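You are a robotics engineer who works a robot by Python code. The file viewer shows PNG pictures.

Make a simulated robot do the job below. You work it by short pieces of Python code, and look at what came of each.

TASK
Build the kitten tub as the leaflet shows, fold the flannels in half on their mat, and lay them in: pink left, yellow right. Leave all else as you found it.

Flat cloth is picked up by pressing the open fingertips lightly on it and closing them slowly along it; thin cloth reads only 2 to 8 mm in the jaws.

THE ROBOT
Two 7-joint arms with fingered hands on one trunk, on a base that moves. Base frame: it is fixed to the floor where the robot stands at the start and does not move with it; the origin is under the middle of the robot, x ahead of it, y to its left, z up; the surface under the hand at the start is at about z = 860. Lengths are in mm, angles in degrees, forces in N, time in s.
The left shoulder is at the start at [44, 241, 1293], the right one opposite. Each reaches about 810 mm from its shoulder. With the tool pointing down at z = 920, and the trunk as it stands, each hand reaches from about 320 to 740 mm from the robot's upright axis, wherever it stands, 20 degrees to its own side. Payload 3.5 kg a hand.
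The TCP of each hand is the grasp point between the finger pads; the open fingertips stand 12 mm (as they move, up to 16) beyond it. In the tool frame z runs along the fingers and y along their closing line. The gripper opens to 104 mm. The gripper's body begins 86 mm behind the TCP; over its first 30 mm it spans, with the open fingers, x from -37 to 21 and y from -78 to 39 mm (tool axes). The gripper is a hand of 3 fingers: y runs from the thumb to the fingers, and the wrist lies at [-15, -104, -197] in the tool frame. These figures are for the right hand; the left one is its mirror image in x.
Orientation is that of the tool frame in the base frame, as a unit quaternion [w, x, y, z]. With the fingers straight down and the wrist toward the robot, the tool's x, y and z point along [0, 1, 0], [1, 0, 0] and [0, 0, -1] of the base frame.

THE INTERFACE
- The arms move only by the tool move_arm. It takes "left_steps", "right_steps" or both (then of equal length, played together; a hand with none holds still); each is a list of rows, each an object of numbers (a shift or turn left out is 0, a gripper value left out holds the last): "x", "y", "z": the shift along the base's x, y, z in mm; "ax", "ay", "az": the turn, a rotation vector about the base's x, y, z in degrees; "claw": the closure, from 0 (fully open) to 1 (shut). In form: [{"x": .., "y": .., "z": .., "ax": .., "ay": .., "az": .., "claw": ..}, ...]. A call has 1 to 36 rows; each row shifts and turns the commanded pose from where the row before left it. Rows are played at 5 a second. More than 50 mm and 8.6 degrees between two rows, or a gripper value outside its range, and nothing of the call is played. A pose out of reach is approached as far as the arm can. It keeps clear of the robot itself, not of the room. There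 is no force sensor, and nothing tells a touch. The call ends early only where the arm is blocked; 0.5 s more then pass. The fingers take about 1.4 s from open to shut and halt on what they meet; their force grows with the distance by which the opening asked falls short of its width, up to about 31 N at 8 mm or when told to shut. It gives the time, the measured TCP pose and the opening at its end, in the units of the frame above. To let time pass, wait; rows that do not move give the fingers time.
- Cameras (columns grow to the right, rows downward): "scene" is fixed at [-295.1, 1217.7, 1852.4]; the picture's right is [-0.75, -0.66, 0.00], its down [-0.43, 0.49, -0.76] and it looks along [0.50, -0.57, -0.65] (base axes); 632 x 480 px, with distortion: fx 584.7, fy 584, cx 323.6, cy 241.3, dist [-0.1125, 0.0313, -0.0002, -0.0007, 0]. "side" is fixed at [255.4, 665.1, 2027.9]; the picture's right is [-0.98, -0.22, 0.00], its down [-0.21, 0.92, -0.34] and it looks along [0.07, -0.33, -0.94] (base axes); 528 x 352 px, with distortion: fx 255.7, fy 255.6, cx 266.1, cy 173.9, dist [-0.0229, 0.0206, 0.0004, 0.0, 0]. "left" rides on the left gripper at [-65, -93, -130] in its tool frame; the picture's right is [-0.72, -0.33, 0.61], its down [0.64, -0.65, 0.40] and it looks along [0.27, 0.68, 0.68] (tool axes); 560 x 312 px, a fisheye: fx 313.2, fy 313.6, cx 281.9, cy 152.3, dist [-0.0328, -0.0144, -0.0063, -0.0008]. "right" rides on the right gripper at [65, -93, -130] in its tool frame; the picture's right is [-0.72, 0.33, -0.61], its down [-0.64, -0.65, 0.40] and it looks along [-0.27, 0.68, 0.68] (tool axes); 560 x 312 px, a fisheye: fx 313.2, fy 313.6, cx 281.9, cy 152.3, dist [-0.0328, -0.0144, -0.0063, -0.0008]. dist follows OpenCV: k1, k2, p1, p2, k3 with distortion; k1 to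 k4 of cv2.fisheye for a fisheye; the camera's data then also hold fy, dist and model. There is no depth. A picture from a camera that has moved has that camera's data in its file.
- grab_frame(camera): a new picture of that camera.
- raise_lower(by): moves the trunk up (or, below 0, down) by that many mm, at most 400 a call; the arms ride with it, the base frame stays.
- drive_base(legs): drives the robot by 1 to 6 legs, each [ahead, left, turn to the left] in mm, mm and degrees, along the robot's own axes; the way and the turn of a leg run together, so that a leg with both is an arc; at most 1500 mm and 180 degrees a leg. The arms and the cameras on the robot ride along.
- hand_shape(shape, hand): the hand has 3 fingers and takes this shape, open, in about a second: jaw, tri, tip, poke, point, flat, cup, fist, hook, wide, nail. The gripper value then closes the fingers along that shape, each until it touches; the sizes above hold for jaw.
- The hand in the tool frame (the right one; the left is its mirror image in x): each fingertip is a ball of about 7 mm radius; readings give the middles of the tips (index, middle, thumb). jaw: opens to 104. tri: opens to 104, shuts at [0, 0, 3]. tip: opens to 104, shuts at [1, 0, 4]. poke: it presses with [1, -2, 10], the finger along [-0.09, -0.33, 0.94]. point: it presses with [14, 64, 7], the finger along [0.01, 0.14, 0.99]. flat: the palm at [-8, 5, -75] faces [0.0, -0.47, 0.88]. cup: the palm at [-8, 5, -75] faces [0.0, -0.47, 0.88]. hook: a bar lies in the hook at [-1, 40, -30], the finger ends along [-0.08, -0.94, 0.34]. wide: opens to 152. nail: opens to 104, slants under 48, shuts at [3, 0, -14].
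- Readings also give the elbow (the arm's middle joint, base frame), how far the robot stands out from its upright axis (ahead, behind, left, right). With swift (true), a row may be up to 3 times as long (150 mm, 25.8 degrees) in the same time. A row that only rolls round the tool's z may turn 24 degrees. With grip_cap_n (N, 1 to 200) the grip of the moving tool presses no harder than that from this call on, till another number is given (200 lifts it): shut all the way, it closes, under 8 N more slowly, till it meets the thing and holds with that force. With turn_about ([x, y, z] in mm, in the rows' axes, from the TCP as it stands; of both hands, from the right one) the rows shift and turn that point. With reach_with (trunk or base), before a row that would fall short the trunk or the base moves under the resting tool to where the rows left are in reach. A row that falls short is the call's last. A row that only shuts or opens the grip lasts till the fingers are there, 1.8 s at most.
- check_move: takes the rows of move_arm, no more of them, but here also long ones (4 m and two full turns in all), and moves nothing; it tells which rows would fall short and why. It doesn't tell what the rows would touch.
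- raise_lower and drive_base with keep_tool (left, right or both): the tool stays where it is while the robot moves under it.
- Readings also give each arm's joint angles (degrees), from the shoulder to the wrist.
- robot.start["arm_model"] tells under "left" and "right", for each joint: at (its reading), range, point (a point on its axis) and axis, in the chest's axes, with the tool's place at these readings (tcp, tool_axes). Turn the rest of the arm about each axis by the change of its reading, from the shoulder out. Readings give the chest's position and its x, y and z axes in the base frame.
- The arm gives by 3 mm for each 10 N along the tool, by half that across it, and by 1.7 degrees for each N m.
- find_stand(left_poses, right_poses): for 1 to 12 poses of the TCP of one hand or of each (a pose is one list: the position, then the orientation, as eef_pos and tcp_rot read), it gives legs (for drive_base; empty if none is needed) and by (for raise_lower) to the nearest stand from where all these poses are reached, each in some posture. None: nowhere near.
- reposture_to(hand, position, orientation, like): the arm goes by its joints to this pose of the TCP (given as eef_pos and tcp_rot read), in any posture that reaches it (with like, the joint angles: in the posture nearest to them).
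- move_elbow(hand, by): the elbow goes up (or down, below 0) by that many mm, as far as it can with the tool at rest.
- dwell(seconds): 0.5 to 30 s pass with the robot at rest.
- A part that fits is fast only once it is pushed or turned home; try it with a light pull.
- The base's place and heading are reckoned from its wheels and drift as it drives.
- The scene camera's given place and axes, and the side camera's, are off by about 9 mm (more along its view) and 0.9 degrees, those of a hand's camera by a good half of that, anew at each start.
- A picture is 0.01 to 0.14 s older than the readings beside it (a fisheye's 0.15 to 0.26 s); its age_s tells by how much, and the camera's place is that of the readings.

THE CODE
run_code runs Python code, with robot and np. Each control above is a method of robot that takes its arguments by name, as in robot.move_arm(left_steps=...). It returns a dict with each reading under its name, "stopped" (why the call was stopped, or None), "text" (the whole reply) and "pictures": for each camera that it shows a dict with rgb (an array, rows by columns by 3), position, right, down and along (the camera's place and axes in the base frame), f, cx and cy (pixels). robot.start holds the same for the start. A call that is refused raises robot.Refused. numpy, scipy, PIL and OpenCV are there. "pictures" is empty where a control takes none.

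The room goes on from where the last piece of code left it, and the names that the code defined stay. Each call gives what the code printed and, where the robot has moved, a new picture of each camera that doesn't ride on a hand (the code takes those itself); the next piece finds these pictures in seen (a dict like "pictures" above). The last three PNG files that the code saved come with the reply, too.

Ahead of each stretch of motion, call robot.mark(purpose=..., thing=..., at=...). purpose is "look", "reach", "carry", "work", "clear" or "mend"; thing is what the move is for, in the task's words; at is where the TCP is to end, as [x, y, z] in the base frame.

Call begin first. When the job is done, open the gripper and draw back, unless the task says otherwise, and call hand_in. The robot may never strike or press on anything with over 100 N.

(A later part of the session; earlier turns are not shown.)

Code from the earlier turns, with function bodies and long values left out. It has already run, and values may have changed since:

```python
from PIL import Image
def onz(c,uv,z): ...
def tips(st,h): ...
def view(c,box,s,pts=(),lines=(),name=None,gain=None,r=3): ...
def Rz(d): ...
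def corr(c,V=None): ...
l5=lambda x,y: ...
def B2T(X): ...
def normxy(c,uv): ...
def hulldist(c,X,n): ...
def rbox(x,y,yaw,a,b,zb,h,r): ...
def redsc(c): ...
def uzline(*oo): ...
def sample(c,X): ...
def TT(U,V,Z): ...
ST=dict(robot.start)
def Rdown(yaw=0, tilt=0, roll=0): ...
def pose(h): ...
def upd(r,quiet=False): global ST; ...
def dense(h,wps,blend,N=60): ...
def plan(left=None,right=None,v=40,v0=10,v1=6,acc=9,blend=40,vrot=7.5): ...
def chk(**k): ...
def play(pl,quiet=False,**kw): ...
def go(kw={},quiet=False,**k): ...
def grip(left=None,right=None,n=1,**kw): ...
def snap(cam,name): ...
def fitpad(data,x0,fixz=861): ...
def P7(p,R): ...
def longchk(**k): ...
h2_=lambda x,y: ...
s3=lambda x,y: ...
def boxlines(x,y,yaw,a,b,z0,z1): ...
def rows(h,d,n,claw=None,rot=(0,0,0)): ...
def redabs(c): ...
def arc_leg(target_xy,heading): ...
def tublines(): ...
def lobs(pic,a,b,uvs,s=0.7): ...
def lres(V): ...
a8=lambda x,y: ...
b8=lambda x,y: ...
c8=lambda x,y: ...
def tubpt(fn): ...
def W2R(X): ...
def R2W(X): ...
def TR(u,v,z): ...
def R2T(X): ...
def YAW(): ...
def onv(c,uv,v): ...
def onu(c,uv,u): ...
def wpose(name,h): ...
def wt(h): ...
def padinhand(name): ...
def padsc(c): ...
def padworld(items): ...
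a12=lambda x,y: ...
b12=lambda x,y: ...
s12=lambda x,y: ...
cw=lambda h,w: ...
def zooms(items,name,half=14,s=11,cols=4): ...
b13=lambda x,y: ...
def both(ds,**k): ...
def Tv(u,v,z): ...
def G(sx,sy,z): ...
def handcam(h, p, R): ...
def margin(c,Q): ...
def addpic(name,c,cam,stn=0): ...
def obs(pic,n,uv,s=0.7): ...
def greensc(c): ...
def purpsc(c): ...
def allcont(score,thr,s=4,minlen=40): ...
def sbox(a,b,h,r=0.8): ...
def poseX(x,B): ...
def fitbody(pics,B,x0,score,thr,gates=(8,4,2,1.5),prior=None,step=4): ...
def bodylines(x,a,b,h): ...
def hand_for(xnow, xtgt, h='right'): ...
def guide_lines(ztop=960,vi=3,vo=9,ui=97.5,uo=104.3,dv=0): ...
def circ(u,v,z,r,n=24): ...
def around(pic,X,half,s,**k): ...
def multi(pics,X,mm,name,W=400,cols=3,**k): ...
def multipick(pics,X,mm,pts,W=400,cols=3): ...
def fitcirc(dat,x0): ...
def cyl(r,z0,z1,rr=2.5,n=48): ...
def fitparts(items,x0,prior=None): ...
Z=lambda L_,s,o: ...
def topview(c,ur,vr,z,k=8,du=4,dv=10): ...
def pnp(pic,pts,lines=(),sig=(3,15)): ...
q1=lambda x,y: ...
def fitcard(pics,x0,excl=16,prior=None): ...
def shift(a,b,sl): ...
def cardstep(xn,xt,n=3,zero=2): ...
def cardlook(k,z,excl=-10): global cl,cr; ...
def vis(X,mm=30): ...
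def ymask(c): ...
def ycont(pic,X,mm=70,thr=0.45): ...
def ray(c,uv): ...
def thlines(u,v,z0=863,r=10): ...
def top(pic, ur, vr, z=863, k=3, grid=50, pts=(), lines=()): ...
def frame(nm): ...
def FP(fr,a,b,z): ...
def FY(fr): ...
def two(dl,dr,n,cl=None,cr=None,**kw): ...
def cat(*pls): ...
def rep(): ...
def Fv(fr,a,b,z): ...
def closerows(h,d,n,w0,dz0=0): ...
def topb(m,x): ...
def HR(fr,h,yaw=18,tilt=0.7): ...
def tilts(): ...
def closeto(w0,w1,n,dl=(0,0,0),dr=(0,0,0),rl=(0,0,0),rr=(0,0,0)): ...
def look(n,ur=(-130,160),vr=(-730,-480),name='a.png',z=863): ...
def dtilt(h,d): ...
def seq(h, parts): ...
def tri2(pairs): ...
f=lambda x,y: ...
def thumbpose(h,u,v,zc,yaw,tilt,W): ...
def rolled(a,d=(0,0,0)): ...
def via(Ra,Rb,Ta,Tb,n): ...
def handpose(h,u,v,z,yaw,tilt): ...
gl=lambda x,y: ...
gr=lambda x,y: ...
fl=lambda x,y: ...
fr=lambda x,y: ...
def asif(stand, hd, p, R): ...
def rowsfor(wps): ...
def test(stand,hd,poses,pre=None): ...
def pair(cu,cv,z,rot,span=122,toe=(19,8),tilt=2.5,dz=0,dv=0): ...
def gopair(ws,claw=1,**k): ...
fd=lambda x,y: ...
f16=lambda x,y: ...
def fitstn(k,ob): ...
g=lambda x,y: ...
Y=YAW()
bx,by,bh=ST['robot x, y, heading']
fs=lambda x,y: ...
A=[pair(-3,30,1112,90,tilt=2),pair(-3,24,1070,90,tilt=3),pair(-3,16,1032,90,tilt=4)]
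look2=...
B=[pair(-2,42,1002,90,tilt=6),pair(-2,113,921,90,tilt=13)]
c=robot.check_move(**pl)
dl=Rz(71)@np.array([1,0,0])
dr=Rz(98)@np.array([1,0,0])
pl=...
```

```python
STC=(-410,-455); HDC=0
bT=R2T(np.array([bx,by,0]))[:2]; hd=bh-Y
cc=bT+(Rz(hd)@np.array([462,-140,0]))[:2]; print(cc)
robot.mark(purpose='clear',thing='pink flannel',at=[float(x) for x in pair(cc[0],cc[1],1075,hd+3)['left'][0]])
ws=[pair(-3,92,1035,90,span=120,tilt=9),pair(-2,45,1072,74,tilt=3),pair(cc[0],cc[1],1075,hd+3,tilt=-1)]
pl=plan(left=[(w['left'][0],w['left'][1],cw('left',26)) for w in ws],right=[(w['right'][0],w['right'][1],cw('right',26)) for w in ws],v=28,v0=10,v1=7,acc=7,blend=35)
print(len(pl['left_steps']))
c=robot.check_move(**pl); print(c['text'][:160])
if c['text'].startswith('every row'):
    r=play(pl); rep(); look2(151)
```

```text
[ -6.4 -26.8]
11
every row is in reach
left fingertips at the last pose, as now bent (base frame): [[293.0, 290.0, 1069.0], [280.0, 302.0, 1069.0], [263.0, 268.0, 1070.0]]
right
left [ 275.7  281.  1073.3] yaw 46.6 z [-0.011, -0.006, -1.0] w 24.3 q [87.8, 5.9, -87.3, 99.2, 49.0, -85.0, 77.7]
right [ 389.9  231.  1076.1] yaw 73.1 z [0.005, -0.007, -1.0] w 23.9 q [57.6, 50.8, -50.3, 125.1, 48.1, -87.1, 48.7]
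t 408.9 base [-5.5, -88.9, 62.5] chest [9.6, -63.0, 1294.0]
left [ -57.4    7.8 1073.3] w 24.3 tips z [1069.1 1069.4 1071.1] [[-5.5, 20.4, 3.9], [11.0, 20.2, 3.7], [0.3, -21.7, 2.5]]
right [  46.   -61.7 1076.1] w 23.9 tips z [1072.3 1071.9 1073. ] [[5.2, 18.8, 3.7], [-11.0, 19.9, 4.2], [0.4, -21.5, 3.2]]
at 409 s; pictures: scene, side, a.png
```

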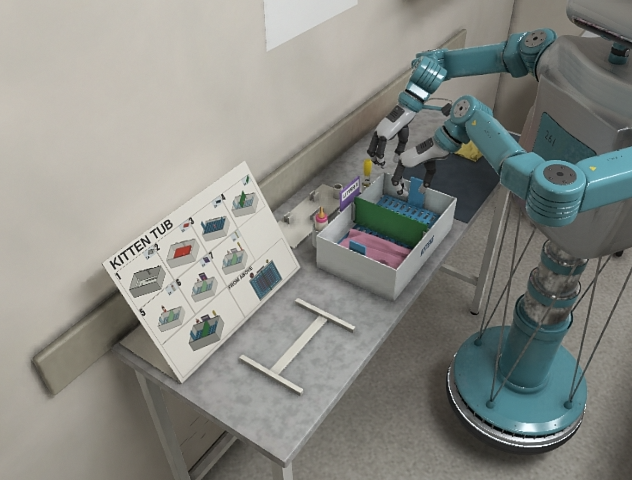

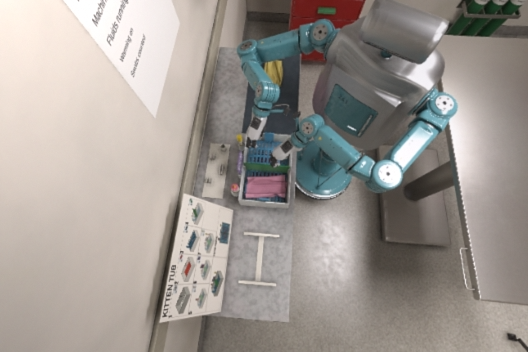

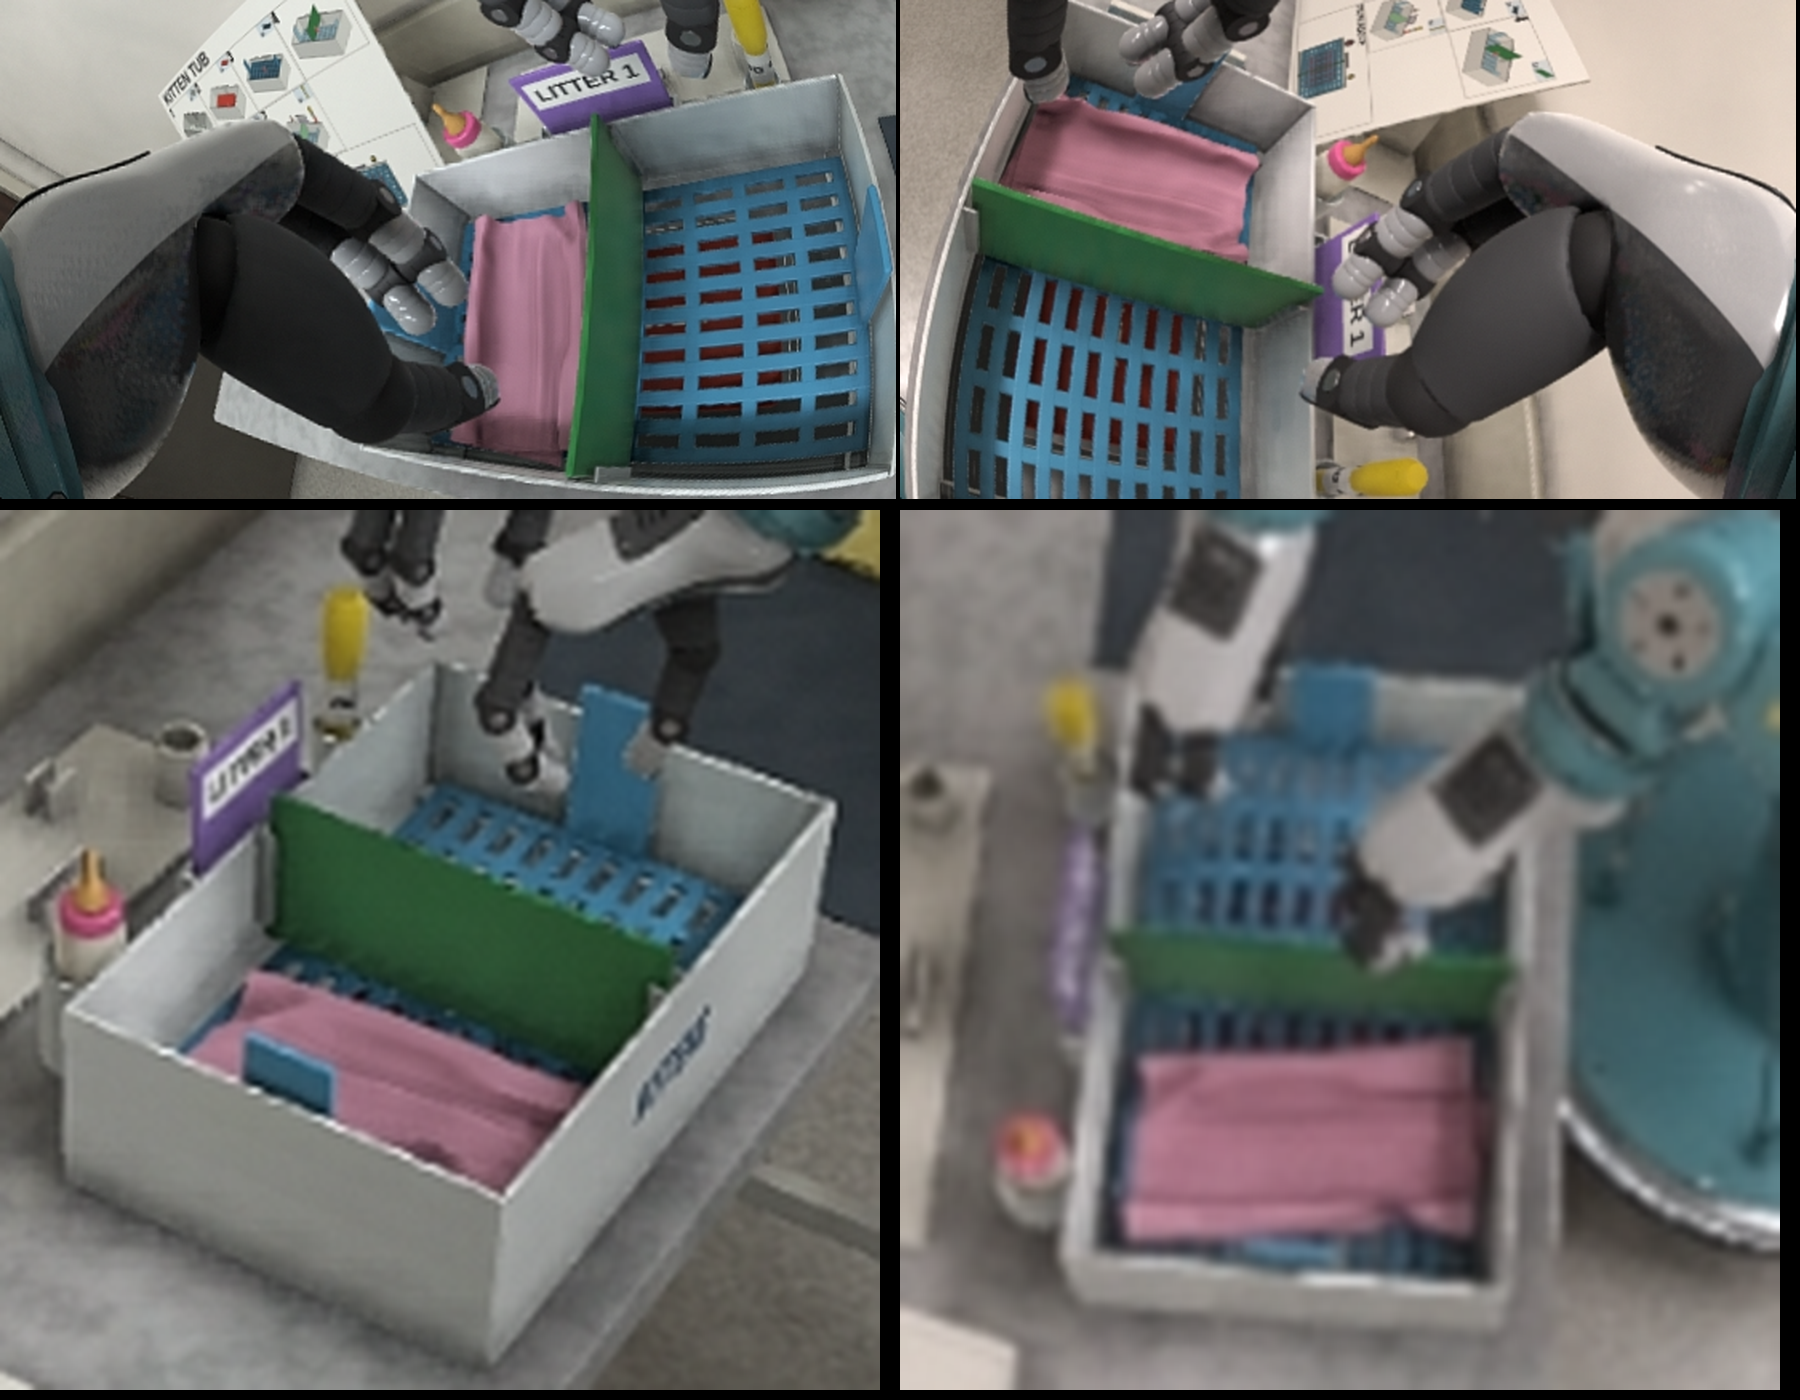

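```python
cL=snap('left','L152'); cR=snap('right','R152'); cS=snap('scene','S152'); cD=snap('side','D152')
W=Image.new('RGB',(1850,1500))
W.paste(view(cL,(270,115,385,300),4.8),(0,0)); W.paste(view(cR,(55,45,240,175),6),(600,0))
for i,c in enumerate('SD'): W.paste(top(c+'152',(-120,120),(-20,180),z=902,k=2.4),(i*500,900))
W.paste(view(cS,(330,220,420,275),9),(1000,900))
W.save('a.png')
```

```text
at 409 s; pictures: a.png
```

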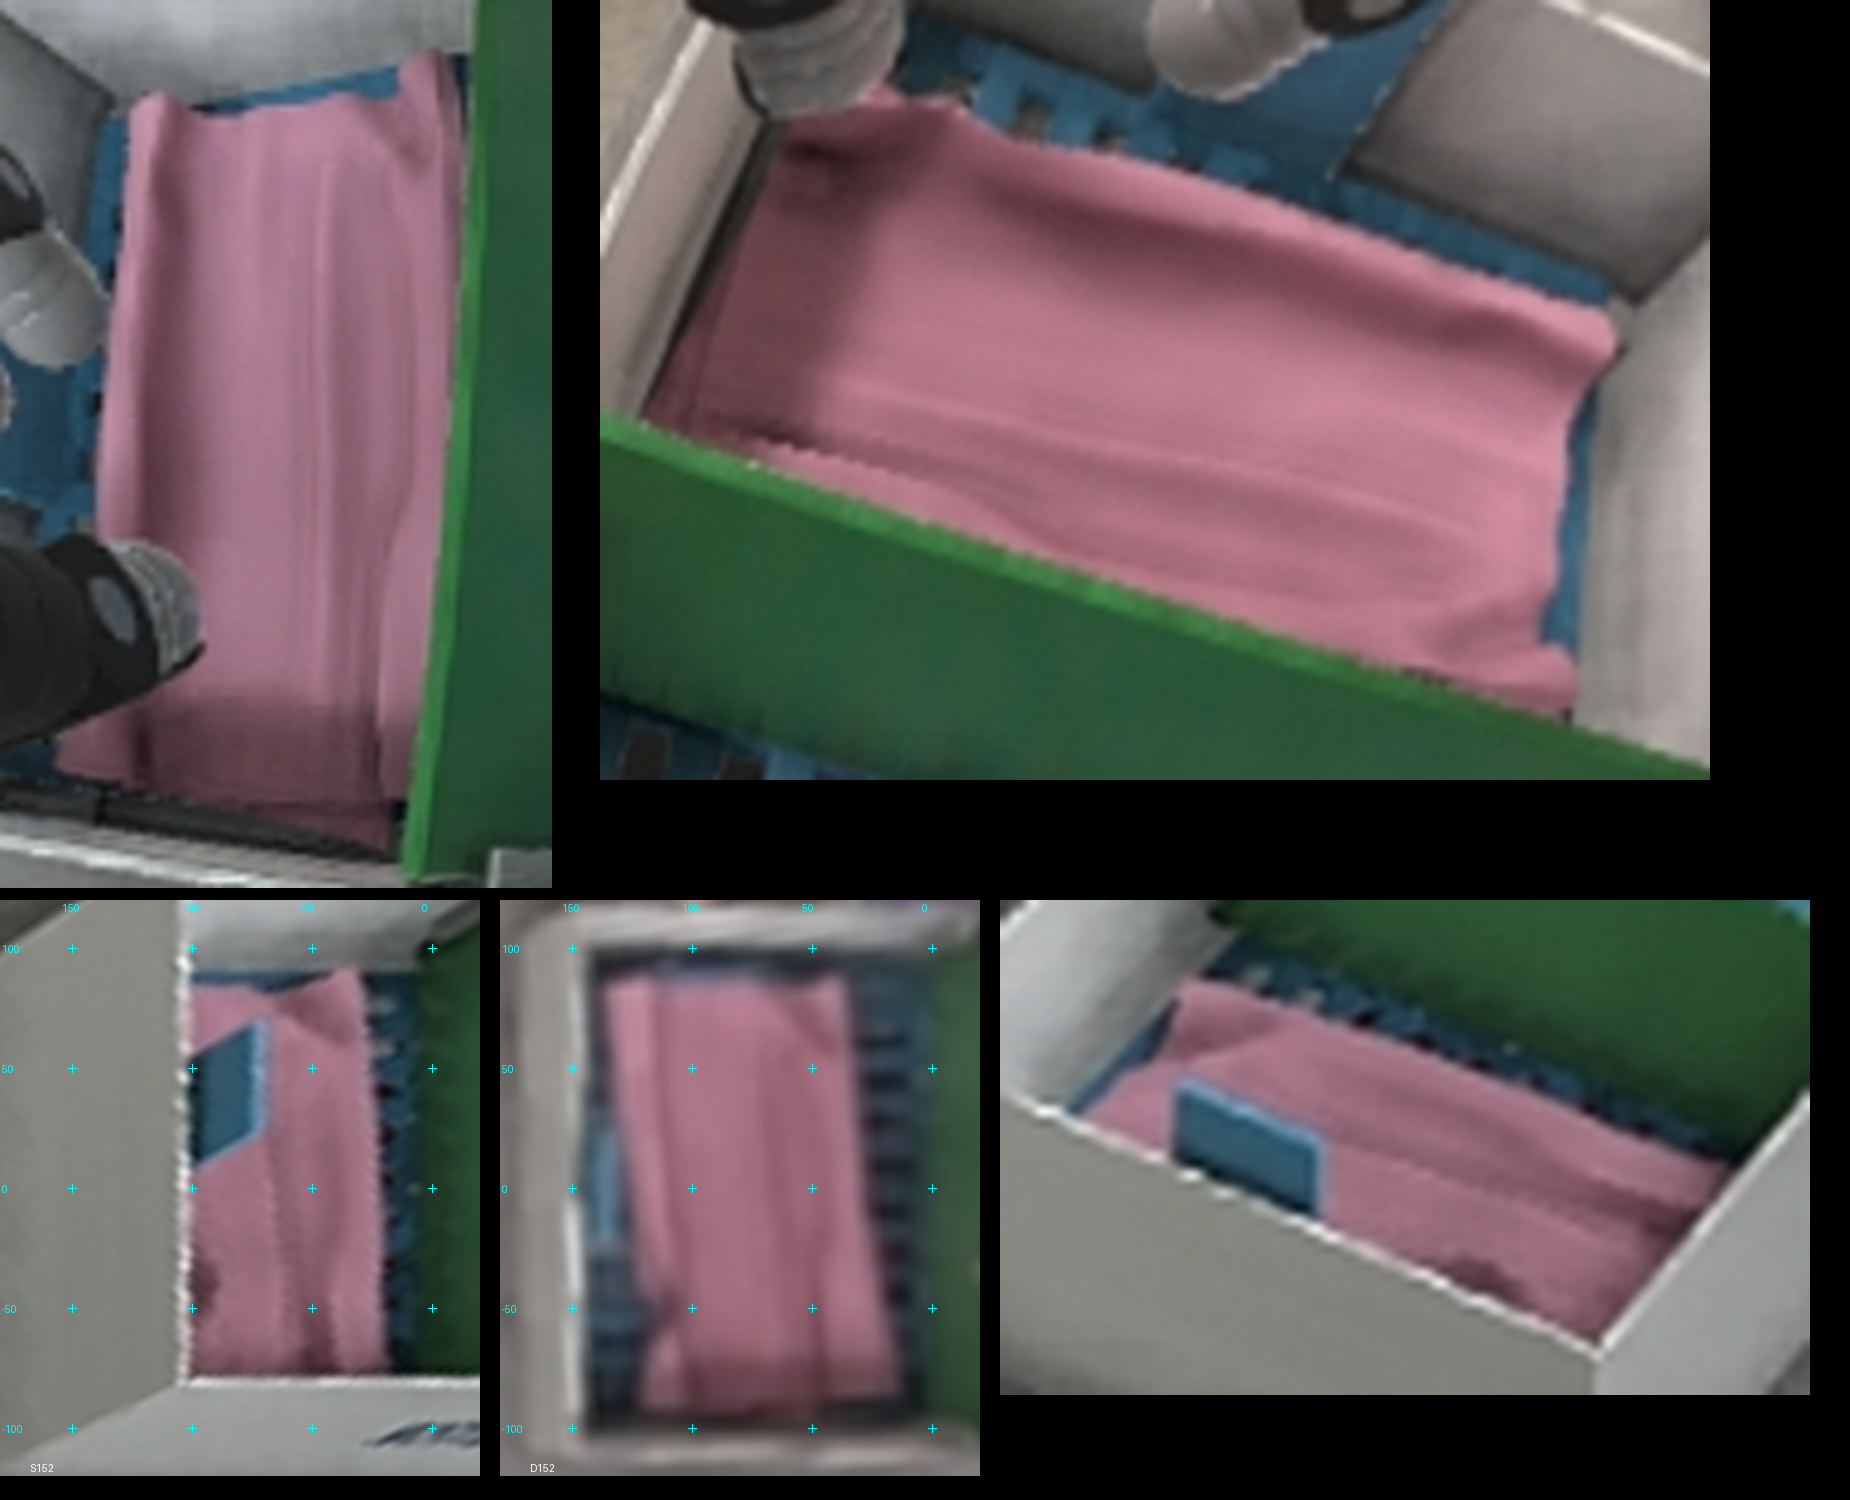

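```python
fl=lambda x,y:(270+x/4.8-0.5,115+y/4.8-0.5); fr=lambda x,y:(55+(x-600)/6-0.5,45+y/6-0.5)
for n,p,z in(('lower near',(386,849),895),('top near side',(404,797),905),('crease near',(55,770),905),('crease far',(135,98),912),('far top',(437,50),912),('far lower',(464,110),896)):
    print(n,B2T(onz(corr('L152'),fl(*p),z)).round(1))
print('crease far',tri2([('L152',fl(160,92)),('R152',fr(1617,345))]),'far hump',tri2([('L152',fl(410,58)),('R152',fr(1570,655))]))
W=Image.new('RGB',(1850,1000))
W.paste(view(cL,(325,255,375,305),18),(0,0)); W.paste(view(cD,(240,168,295,205),16),(920,0))
W.save('a.png')
```

```text
lower near [-101.1   46.2  895. ]
top near side [-89.1  38.8 905. ]
crease near [-91.3 133.  905. ]
crease far [ 89.1 133.8 912. ]
far top [ 85.5  42.2 912. ]
far lower [ 76.8  41.8 896. ]
crease far (array([ 84.5, 119.5, 920.1]), 0.4) far hump (array([ 80.9,  46.5, 918.6]), 0.4)
at 409 s; pictures: a.png
```

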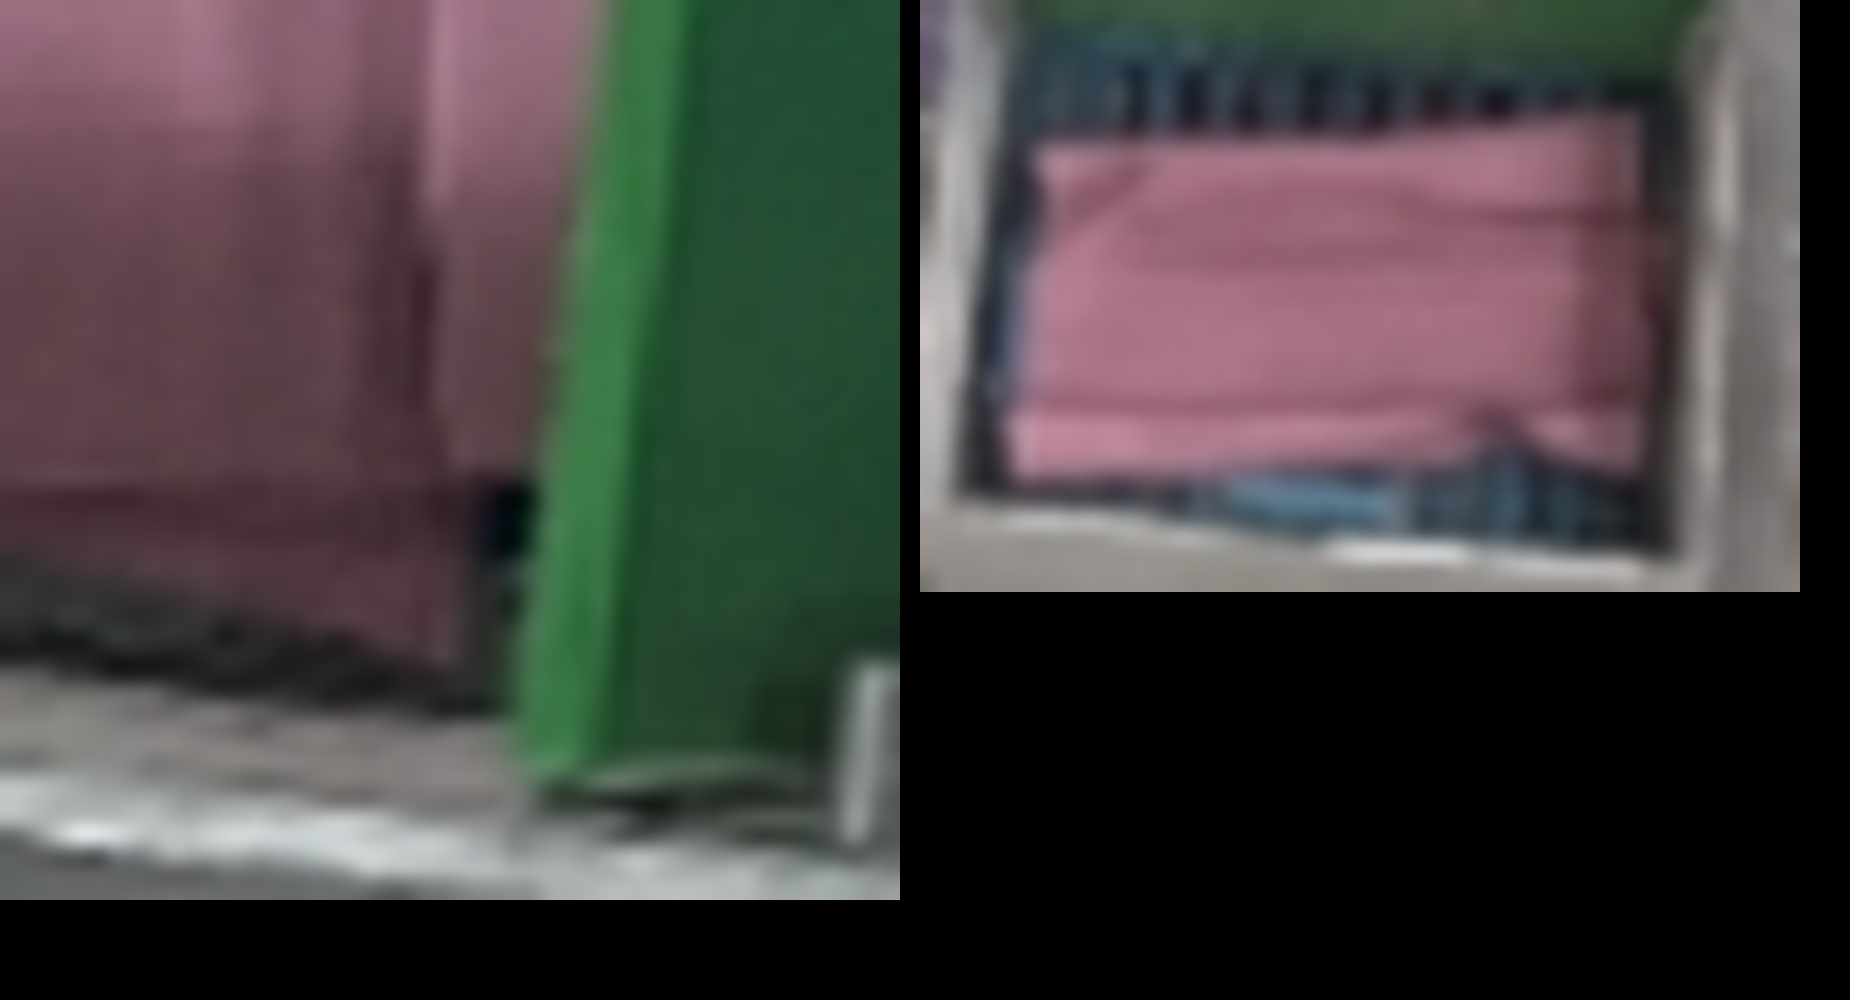

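```python
p,R=thumbpose('left',-55,60,911.5,0,7,62)
print(R2T(p))
robot.mark(purpose='mend',thing='pink flannel',at=[float(x) for x in p])
pl=plan(left=[(TR(-30,55,1040),Rdown(Y+10,5),cw('left',55)),(p+np.array([0,0,60.]),R,cw('left',62)),(p,R,cw('left',62))],v=26,v0=10,v1=4,acc=6,blend=30)
print(len(pl['left_steps']))
c=robot.check_move(**pl); print(c['text'][:200])
if c['text'].startswith('every row'):
    r=play(pl); rep(); look2(153)
```

```text
[-17.6  60.  918.5]
11
every row is in reach
left fingertips at the last pose, as now bent (base frame): [[327.0, 337.0, 917.0], [324.0, 354.0, 917.0], [286.0, 336.0, 913.0]]
left [305.1 340.5 916.9] yaw 10.4 z [0.113, 0.02, -0.993] w 61.4 q [71.6, 10.5, -94.4, 73.8, 53.4, -34.8, 25.0]
right [ 389.7  230.8 1076.4] yaw 73.2 z [0.002, -0.01, -1.0] w 23.9 q [57.4, 50.8, -50.4, 125.0, 48.0, -86.9, 48.7]
t 411.5 base [-5.5, -88.9, 62.5] chest [7.2, -62.8, 1294.3]
left [-17.9  61.1 916.9] w 61.4 tips z [917.1 916.8 909.5] [[-6.2, 37.5, 4.1], [11.6, 37.1, 4.4], [0.0, -39.2, 2.9]]
right [  45.8  -61.9 1076.4] w 23.9 tips z [1072.5 1072.1 1073.4] [[5.2, 18.8, 3.7], [-11.0, 19.9, 4.2], [0.4, -21.5, 3.2]]
at 412 s; pictures: scene, side, a.png
```

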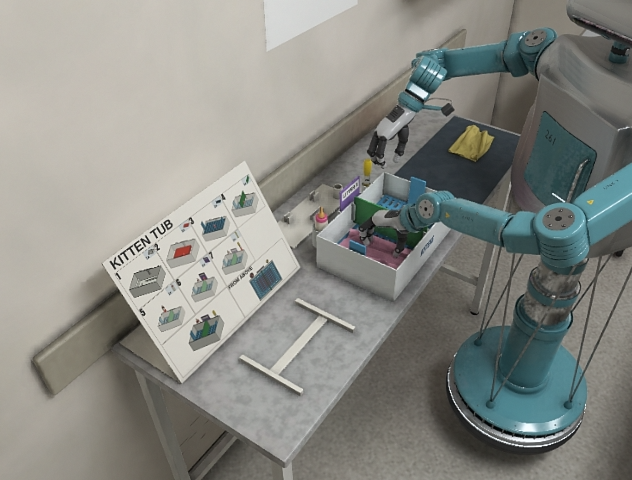

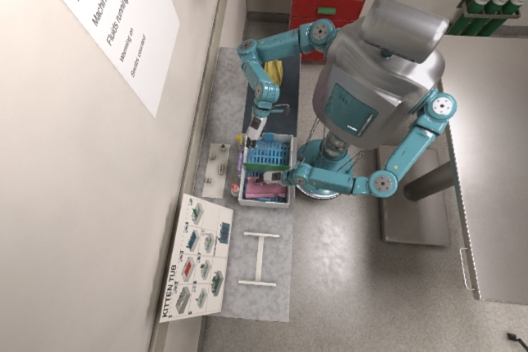

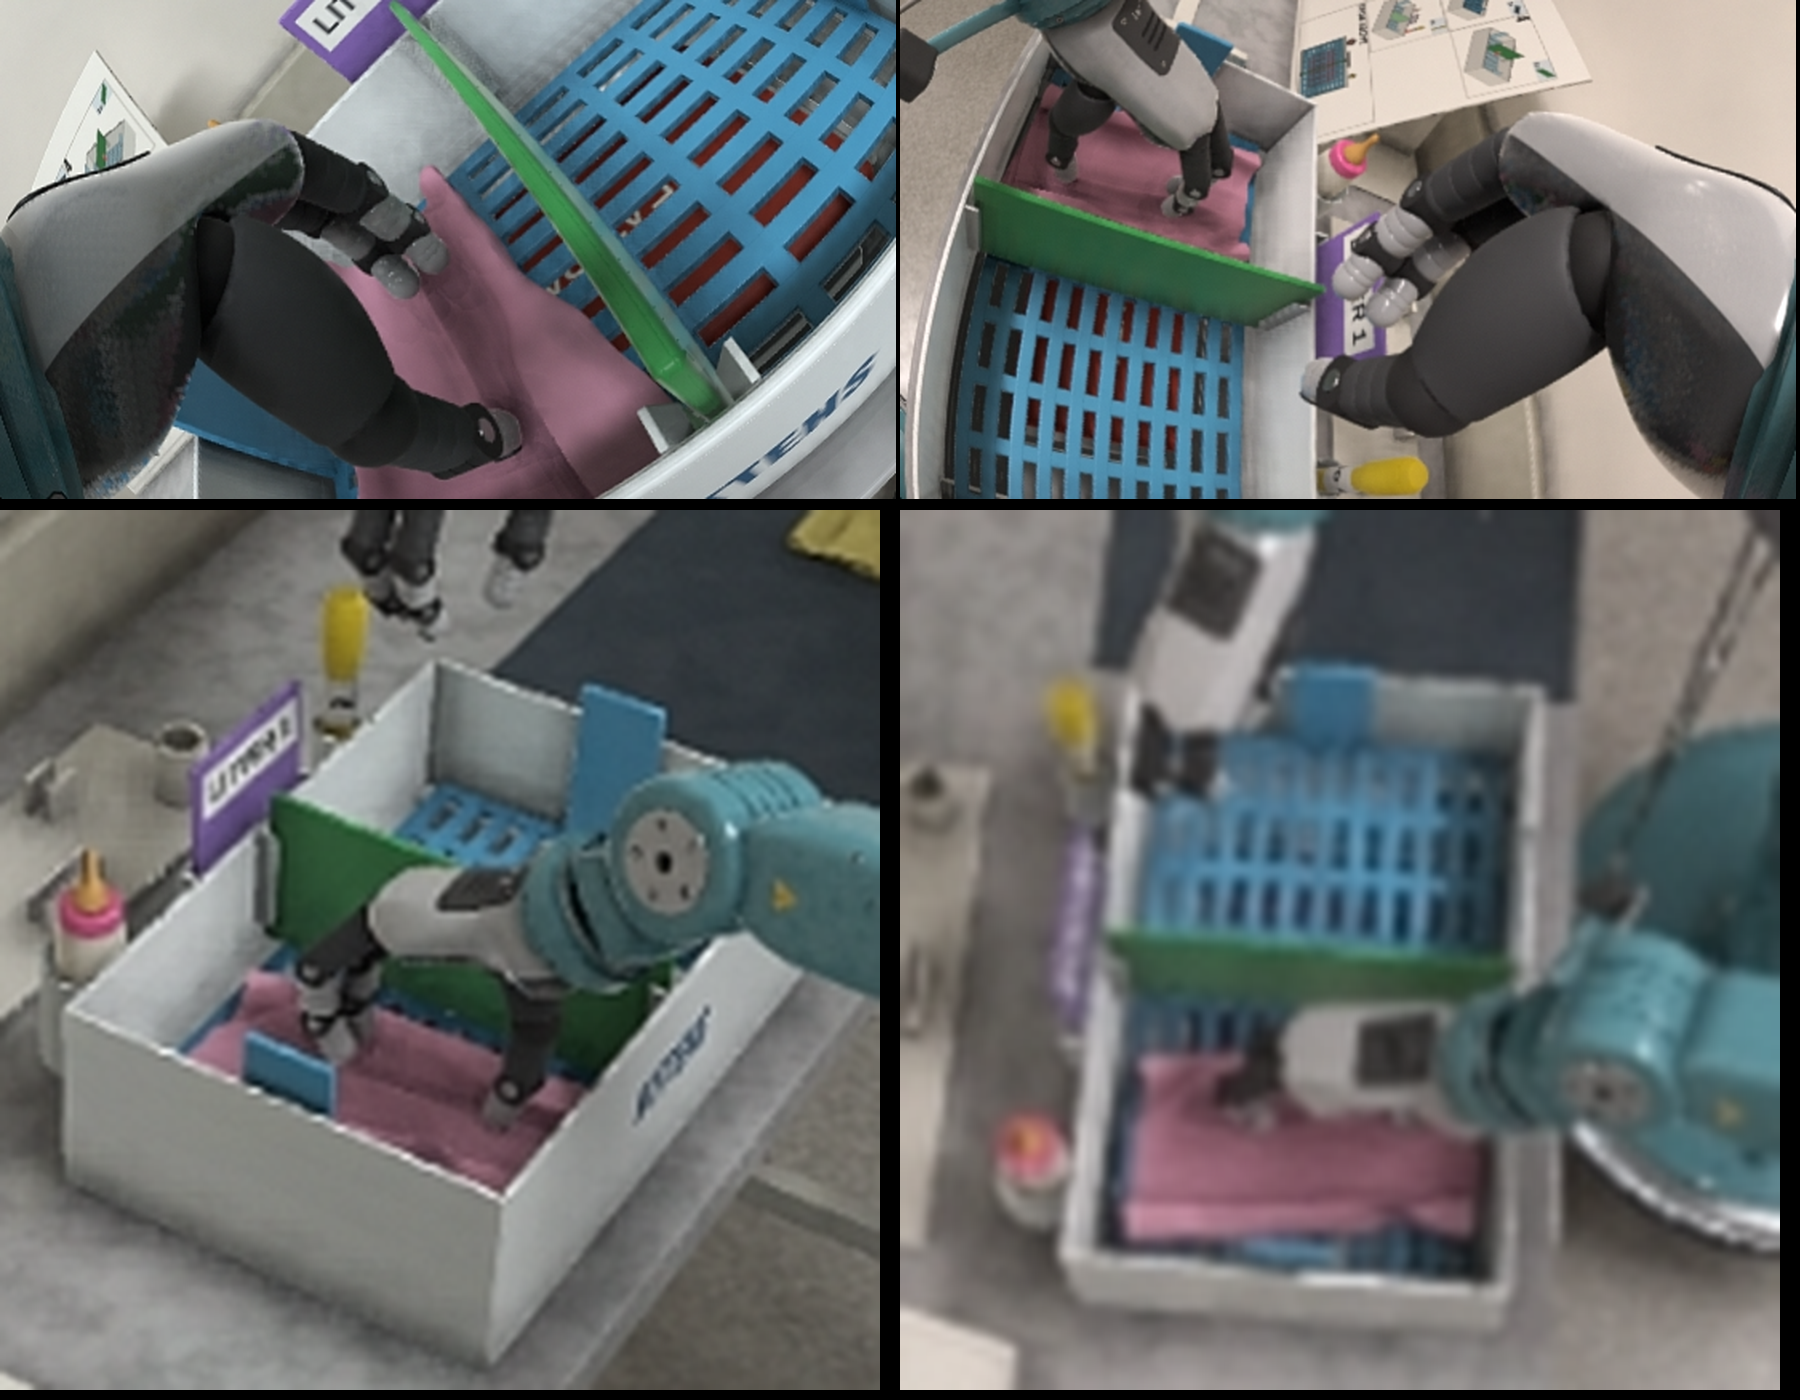

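```python
r=play(dict(left_steps=seq('left',[(1,Tv(0,0,-1.7),62,0),(5,Tv(-2,21,0),62,0)]))); rep()
r=play(dict(left_steps=seq('left',[(3,Tv(2,0,30),62,0)]))); rep()
look2(154)
W=Image.new('RGB',(1850,1000))
W.paste(view(corr('L154') if False else snap('left','L155'),(220,90,480,312),3.8),(0,0)); W.paste(view(snap('right','R155'),(50,40,240,175),4.4),(1000,0))
W.save('b.png')
```

```text
left [300.3 360.  917.3] yaw 10.6 z [0.113, 0.02, -0.993] w 61.4 q [73.3, 11.2, -96.0, 71.2, 59.1, -32.2, 20.5]
right [ 389.8  230.9 1076.5] yaw 73.2 z [0.002, -0.01, -1.0] w 23.9 q [57.6, 50.8, -50.3, 125.1, 48.2, -87.1, 48.7]
t 413.0 base [-5.5, -88.9, 62.5] chest [7.1, -64.1, 1293.1]
left [-19.2  81.2 917.3] w 61.4 tips z [917.5 917.2 909.9] [[-6.2, 37.5, 4.1], [11.6, 37.1, 4.4], [0.0, -39.2, 2.9]]
right [  45.9  -61.8 1076.5] w 23.9 tips z [1072.6 1072.2 1073.5] [[5.2, 18.8, 3.7], [-11.0, 19.9, 4.2], [0.4, -21.5, 3.2]]
left [301.8 360.1 947.2] yaw 10.6 z [0.113, 0.02, -0.993] w 61.4 q [76.0, 12.2, -94.5, 74.5, 60.2, -35.6, 21.3]
right [ 389.7  230.8 1076.4] yaw 73.2 z [0.002, -0.01, -1.0] w 23.9 q [57.6, 50.8, -50.3, 125.1, 48.2, -87.1, 48.7]
t 414.0 base [-5.5, -88.9, 62.5] chest [7.1, -64.2, 1293.1]
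left [-17.7  81.  947.2] w 61.4 tips z [947.4 947.1 939.8] [[-6.2, 37.5, 4.1], [11.6, 37.1, 4.4], [0.0, -39.2, 2.9]]
right [  45.8  -61.9 1076.4] w 23.9 tips z [1072.5 1072.1 1073.4] [[5.2, 18.8, 3.7], [-11.0, 19.9, 4.2], [0.4, -21.5, 3.2]]
at 414 s; pictures: scene, side, a.png, b.png
```

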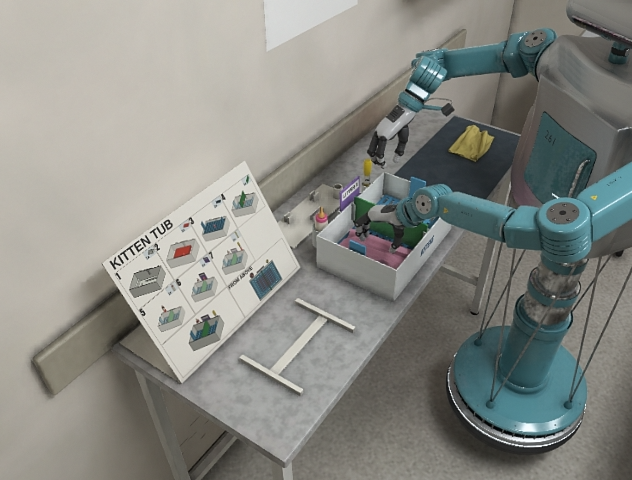

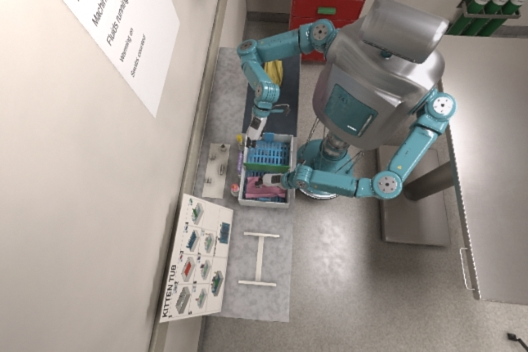

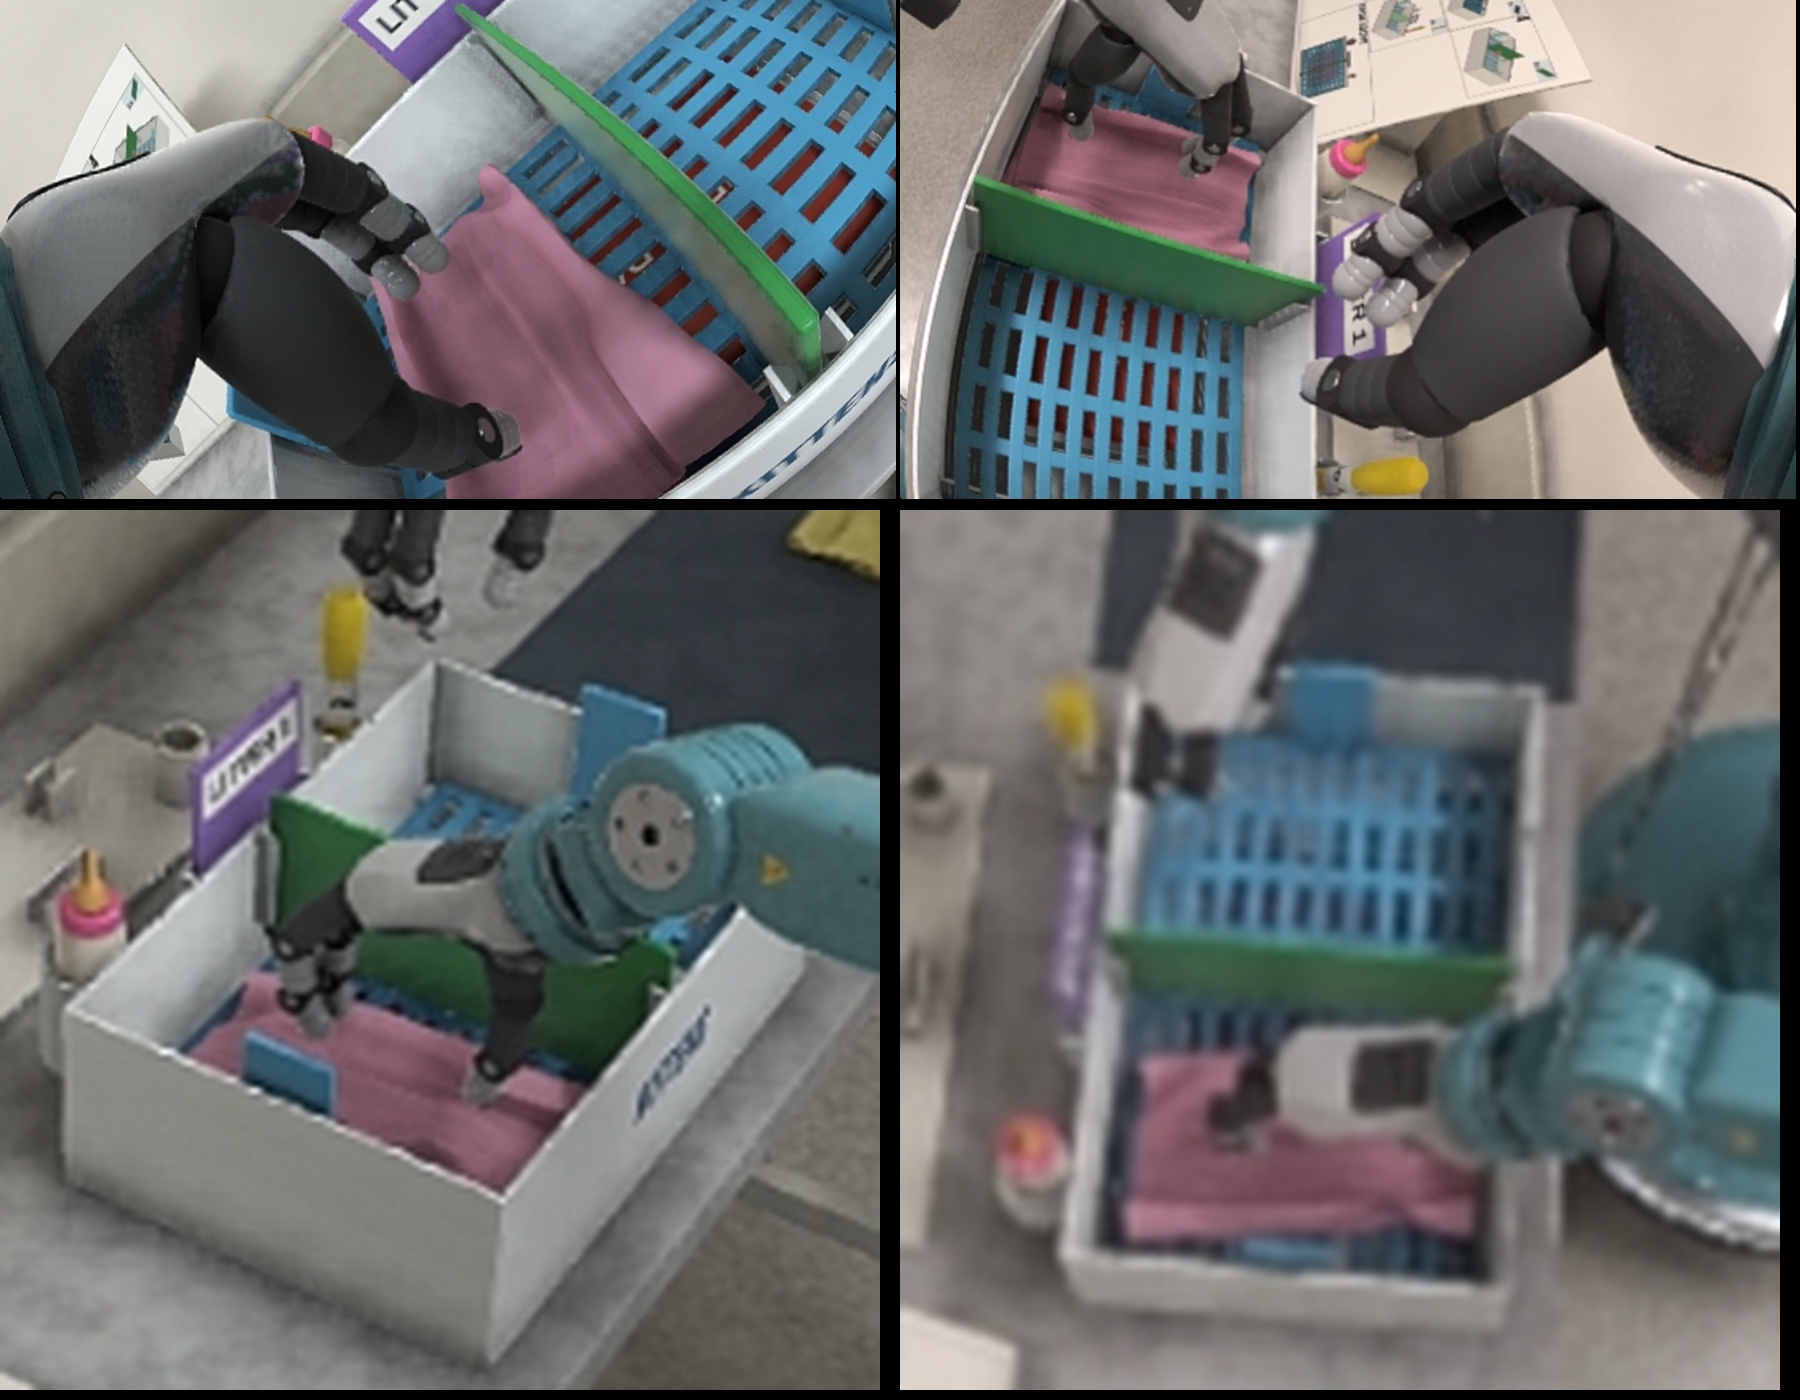

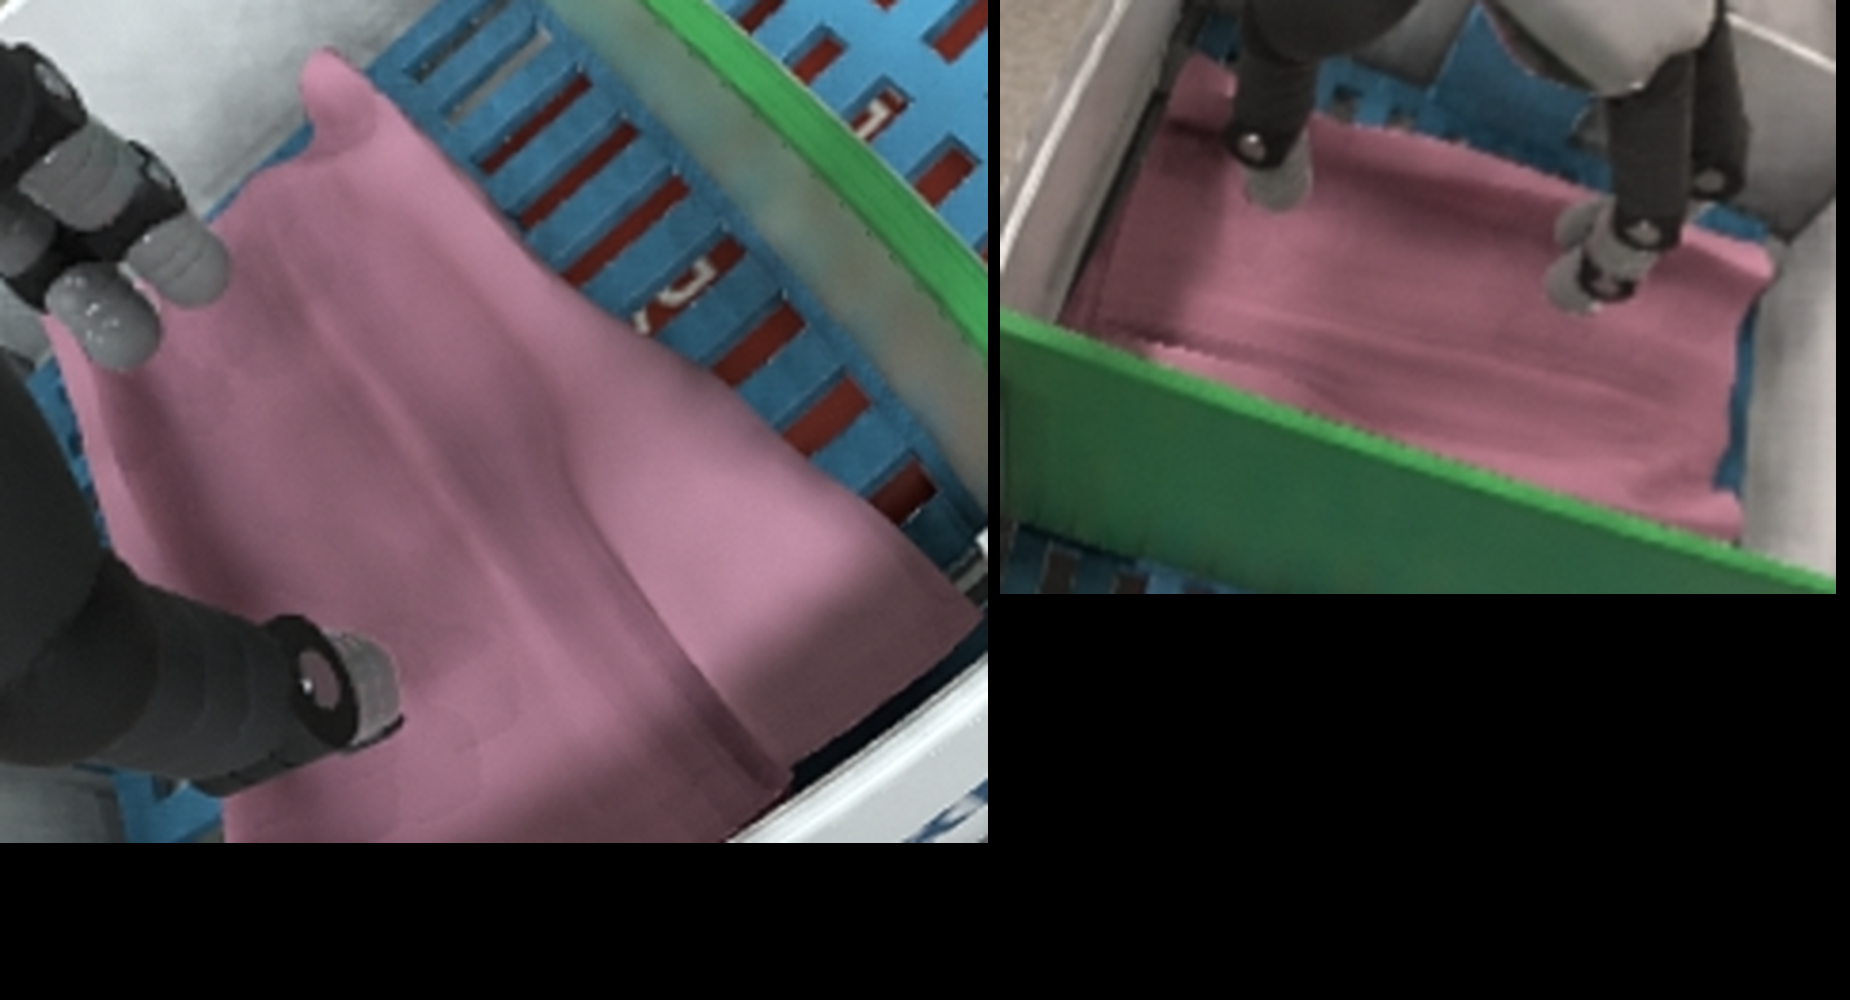

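```python
fl=lambda x,y:(220+x/3.8-0.5,90+y/3.8-0.5)
for n,p,z in(('top near corner',(985,612),899),('top mid',(640,335),903),('top far',(370,80),905),('ridge near',(790,775),908)):
    print(n,B2T(onz(corr('L155'),fl(*p),z)).round(1))
p,R=thumbpose('left',-57,62,908.5,0,7,62)
r=go(left=[(p+np.array([0,0,14.]),R,cw('left',62)),(p,R,cw('left',62))],v=12,v0=7,v1=3,acc=5,blend=8); rep()
zt=tips(ST,'left')[2,2]; dz=float(np.clip(906.6-zt,-4,0)); print(dz)
r=play(dict(left_steps=seq('left',[(1,Tv(0,0,dz),62,0),(5,Tv(-2,21,-1),62,0)]))); rep()
W=Image.new('RGB',(1850,1000))
W.paste(view(snap('left','L156'),(220,90,480,312),3.8),(0,0)); W.paste(view(snap('right','R156'),(50,40,240,175),4.4),(1000,0))
W.save('b.png')
```

```text
top near corner [-85.8  11.  899. ]
top mid [-15.1  28.4 903. ]
top far [ 79.8  41.6 905. ]
ridge near [-89.6  43.2 908. ]
left [303.7 340.6 914.9] yaw 9.7 z [0.121, 0.026, -0.992] w 61.5 q [71.7, 10.9, -95.0, 74.2, 53.0, -33.9, 25.1]
right [ 389.7  230.8 1076.5] yaw 73.2 z [0.002, -0.01, -1.0] w 23.9 q [57.6, 50.8, -50.3, 125.1, 48.2, -87.1, 48.7]
t 415.5 base [-5.5, -88.9, 62.5] chest [7.1, -64.3, 1293.2]
left [-19.3  61.5 914.9] w 61.5 tips z [915.4 915.2 907.2] [[-6.2, 37.5, 4.1], [11.6, 37.1, 4.4], [0.0, -39.2, 2.9]]
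right [  45.8  -61.9 1076.5] w 23.9 tips z [1072.6 1072.2 1073.5] [[5.2, 18.8, 3.7], [-11.0, 19.9, 4.2], [0.4, -21.5, 3.2]]
-0.5729424701064545
left [297.6 361.2 914.6] yaw 9.9 z [0.125, 0.018, -0.992] w 62.5 q [73.4, 11.5, -96.9, 70.7, 60.2, -30.4, 19.5]
right [ 389.6  230.6 1076.4] yaw 73.2 z [0.002, -0.01, -1.0] w 23.9 q [57.4, 50.8, -50.4, 125.0, 48.0, -86.9, 48.7]
t 417.1 base [-5.5, -88.9, 62.5] chest [7.3, -65.1, 1295.4]
left [-21.6  82.9 914.6] w 62.5 tips z [915.3 914.9 906.6] [[-6.2, 37.5, 4.1], [11.6, 37.1, 4.4], [-1.4, -39.8, 3.0]]
right [  45.7  -62.  1076.4] w 23.9 tips z [1072.5 1072.1 1073.4] [[5.2, 18.8, 3.7], [-11.0, 19.9, 4.2], [0.4, -21.5, 3.2]]
at 417 s; pictures: scene, side, b.png
```

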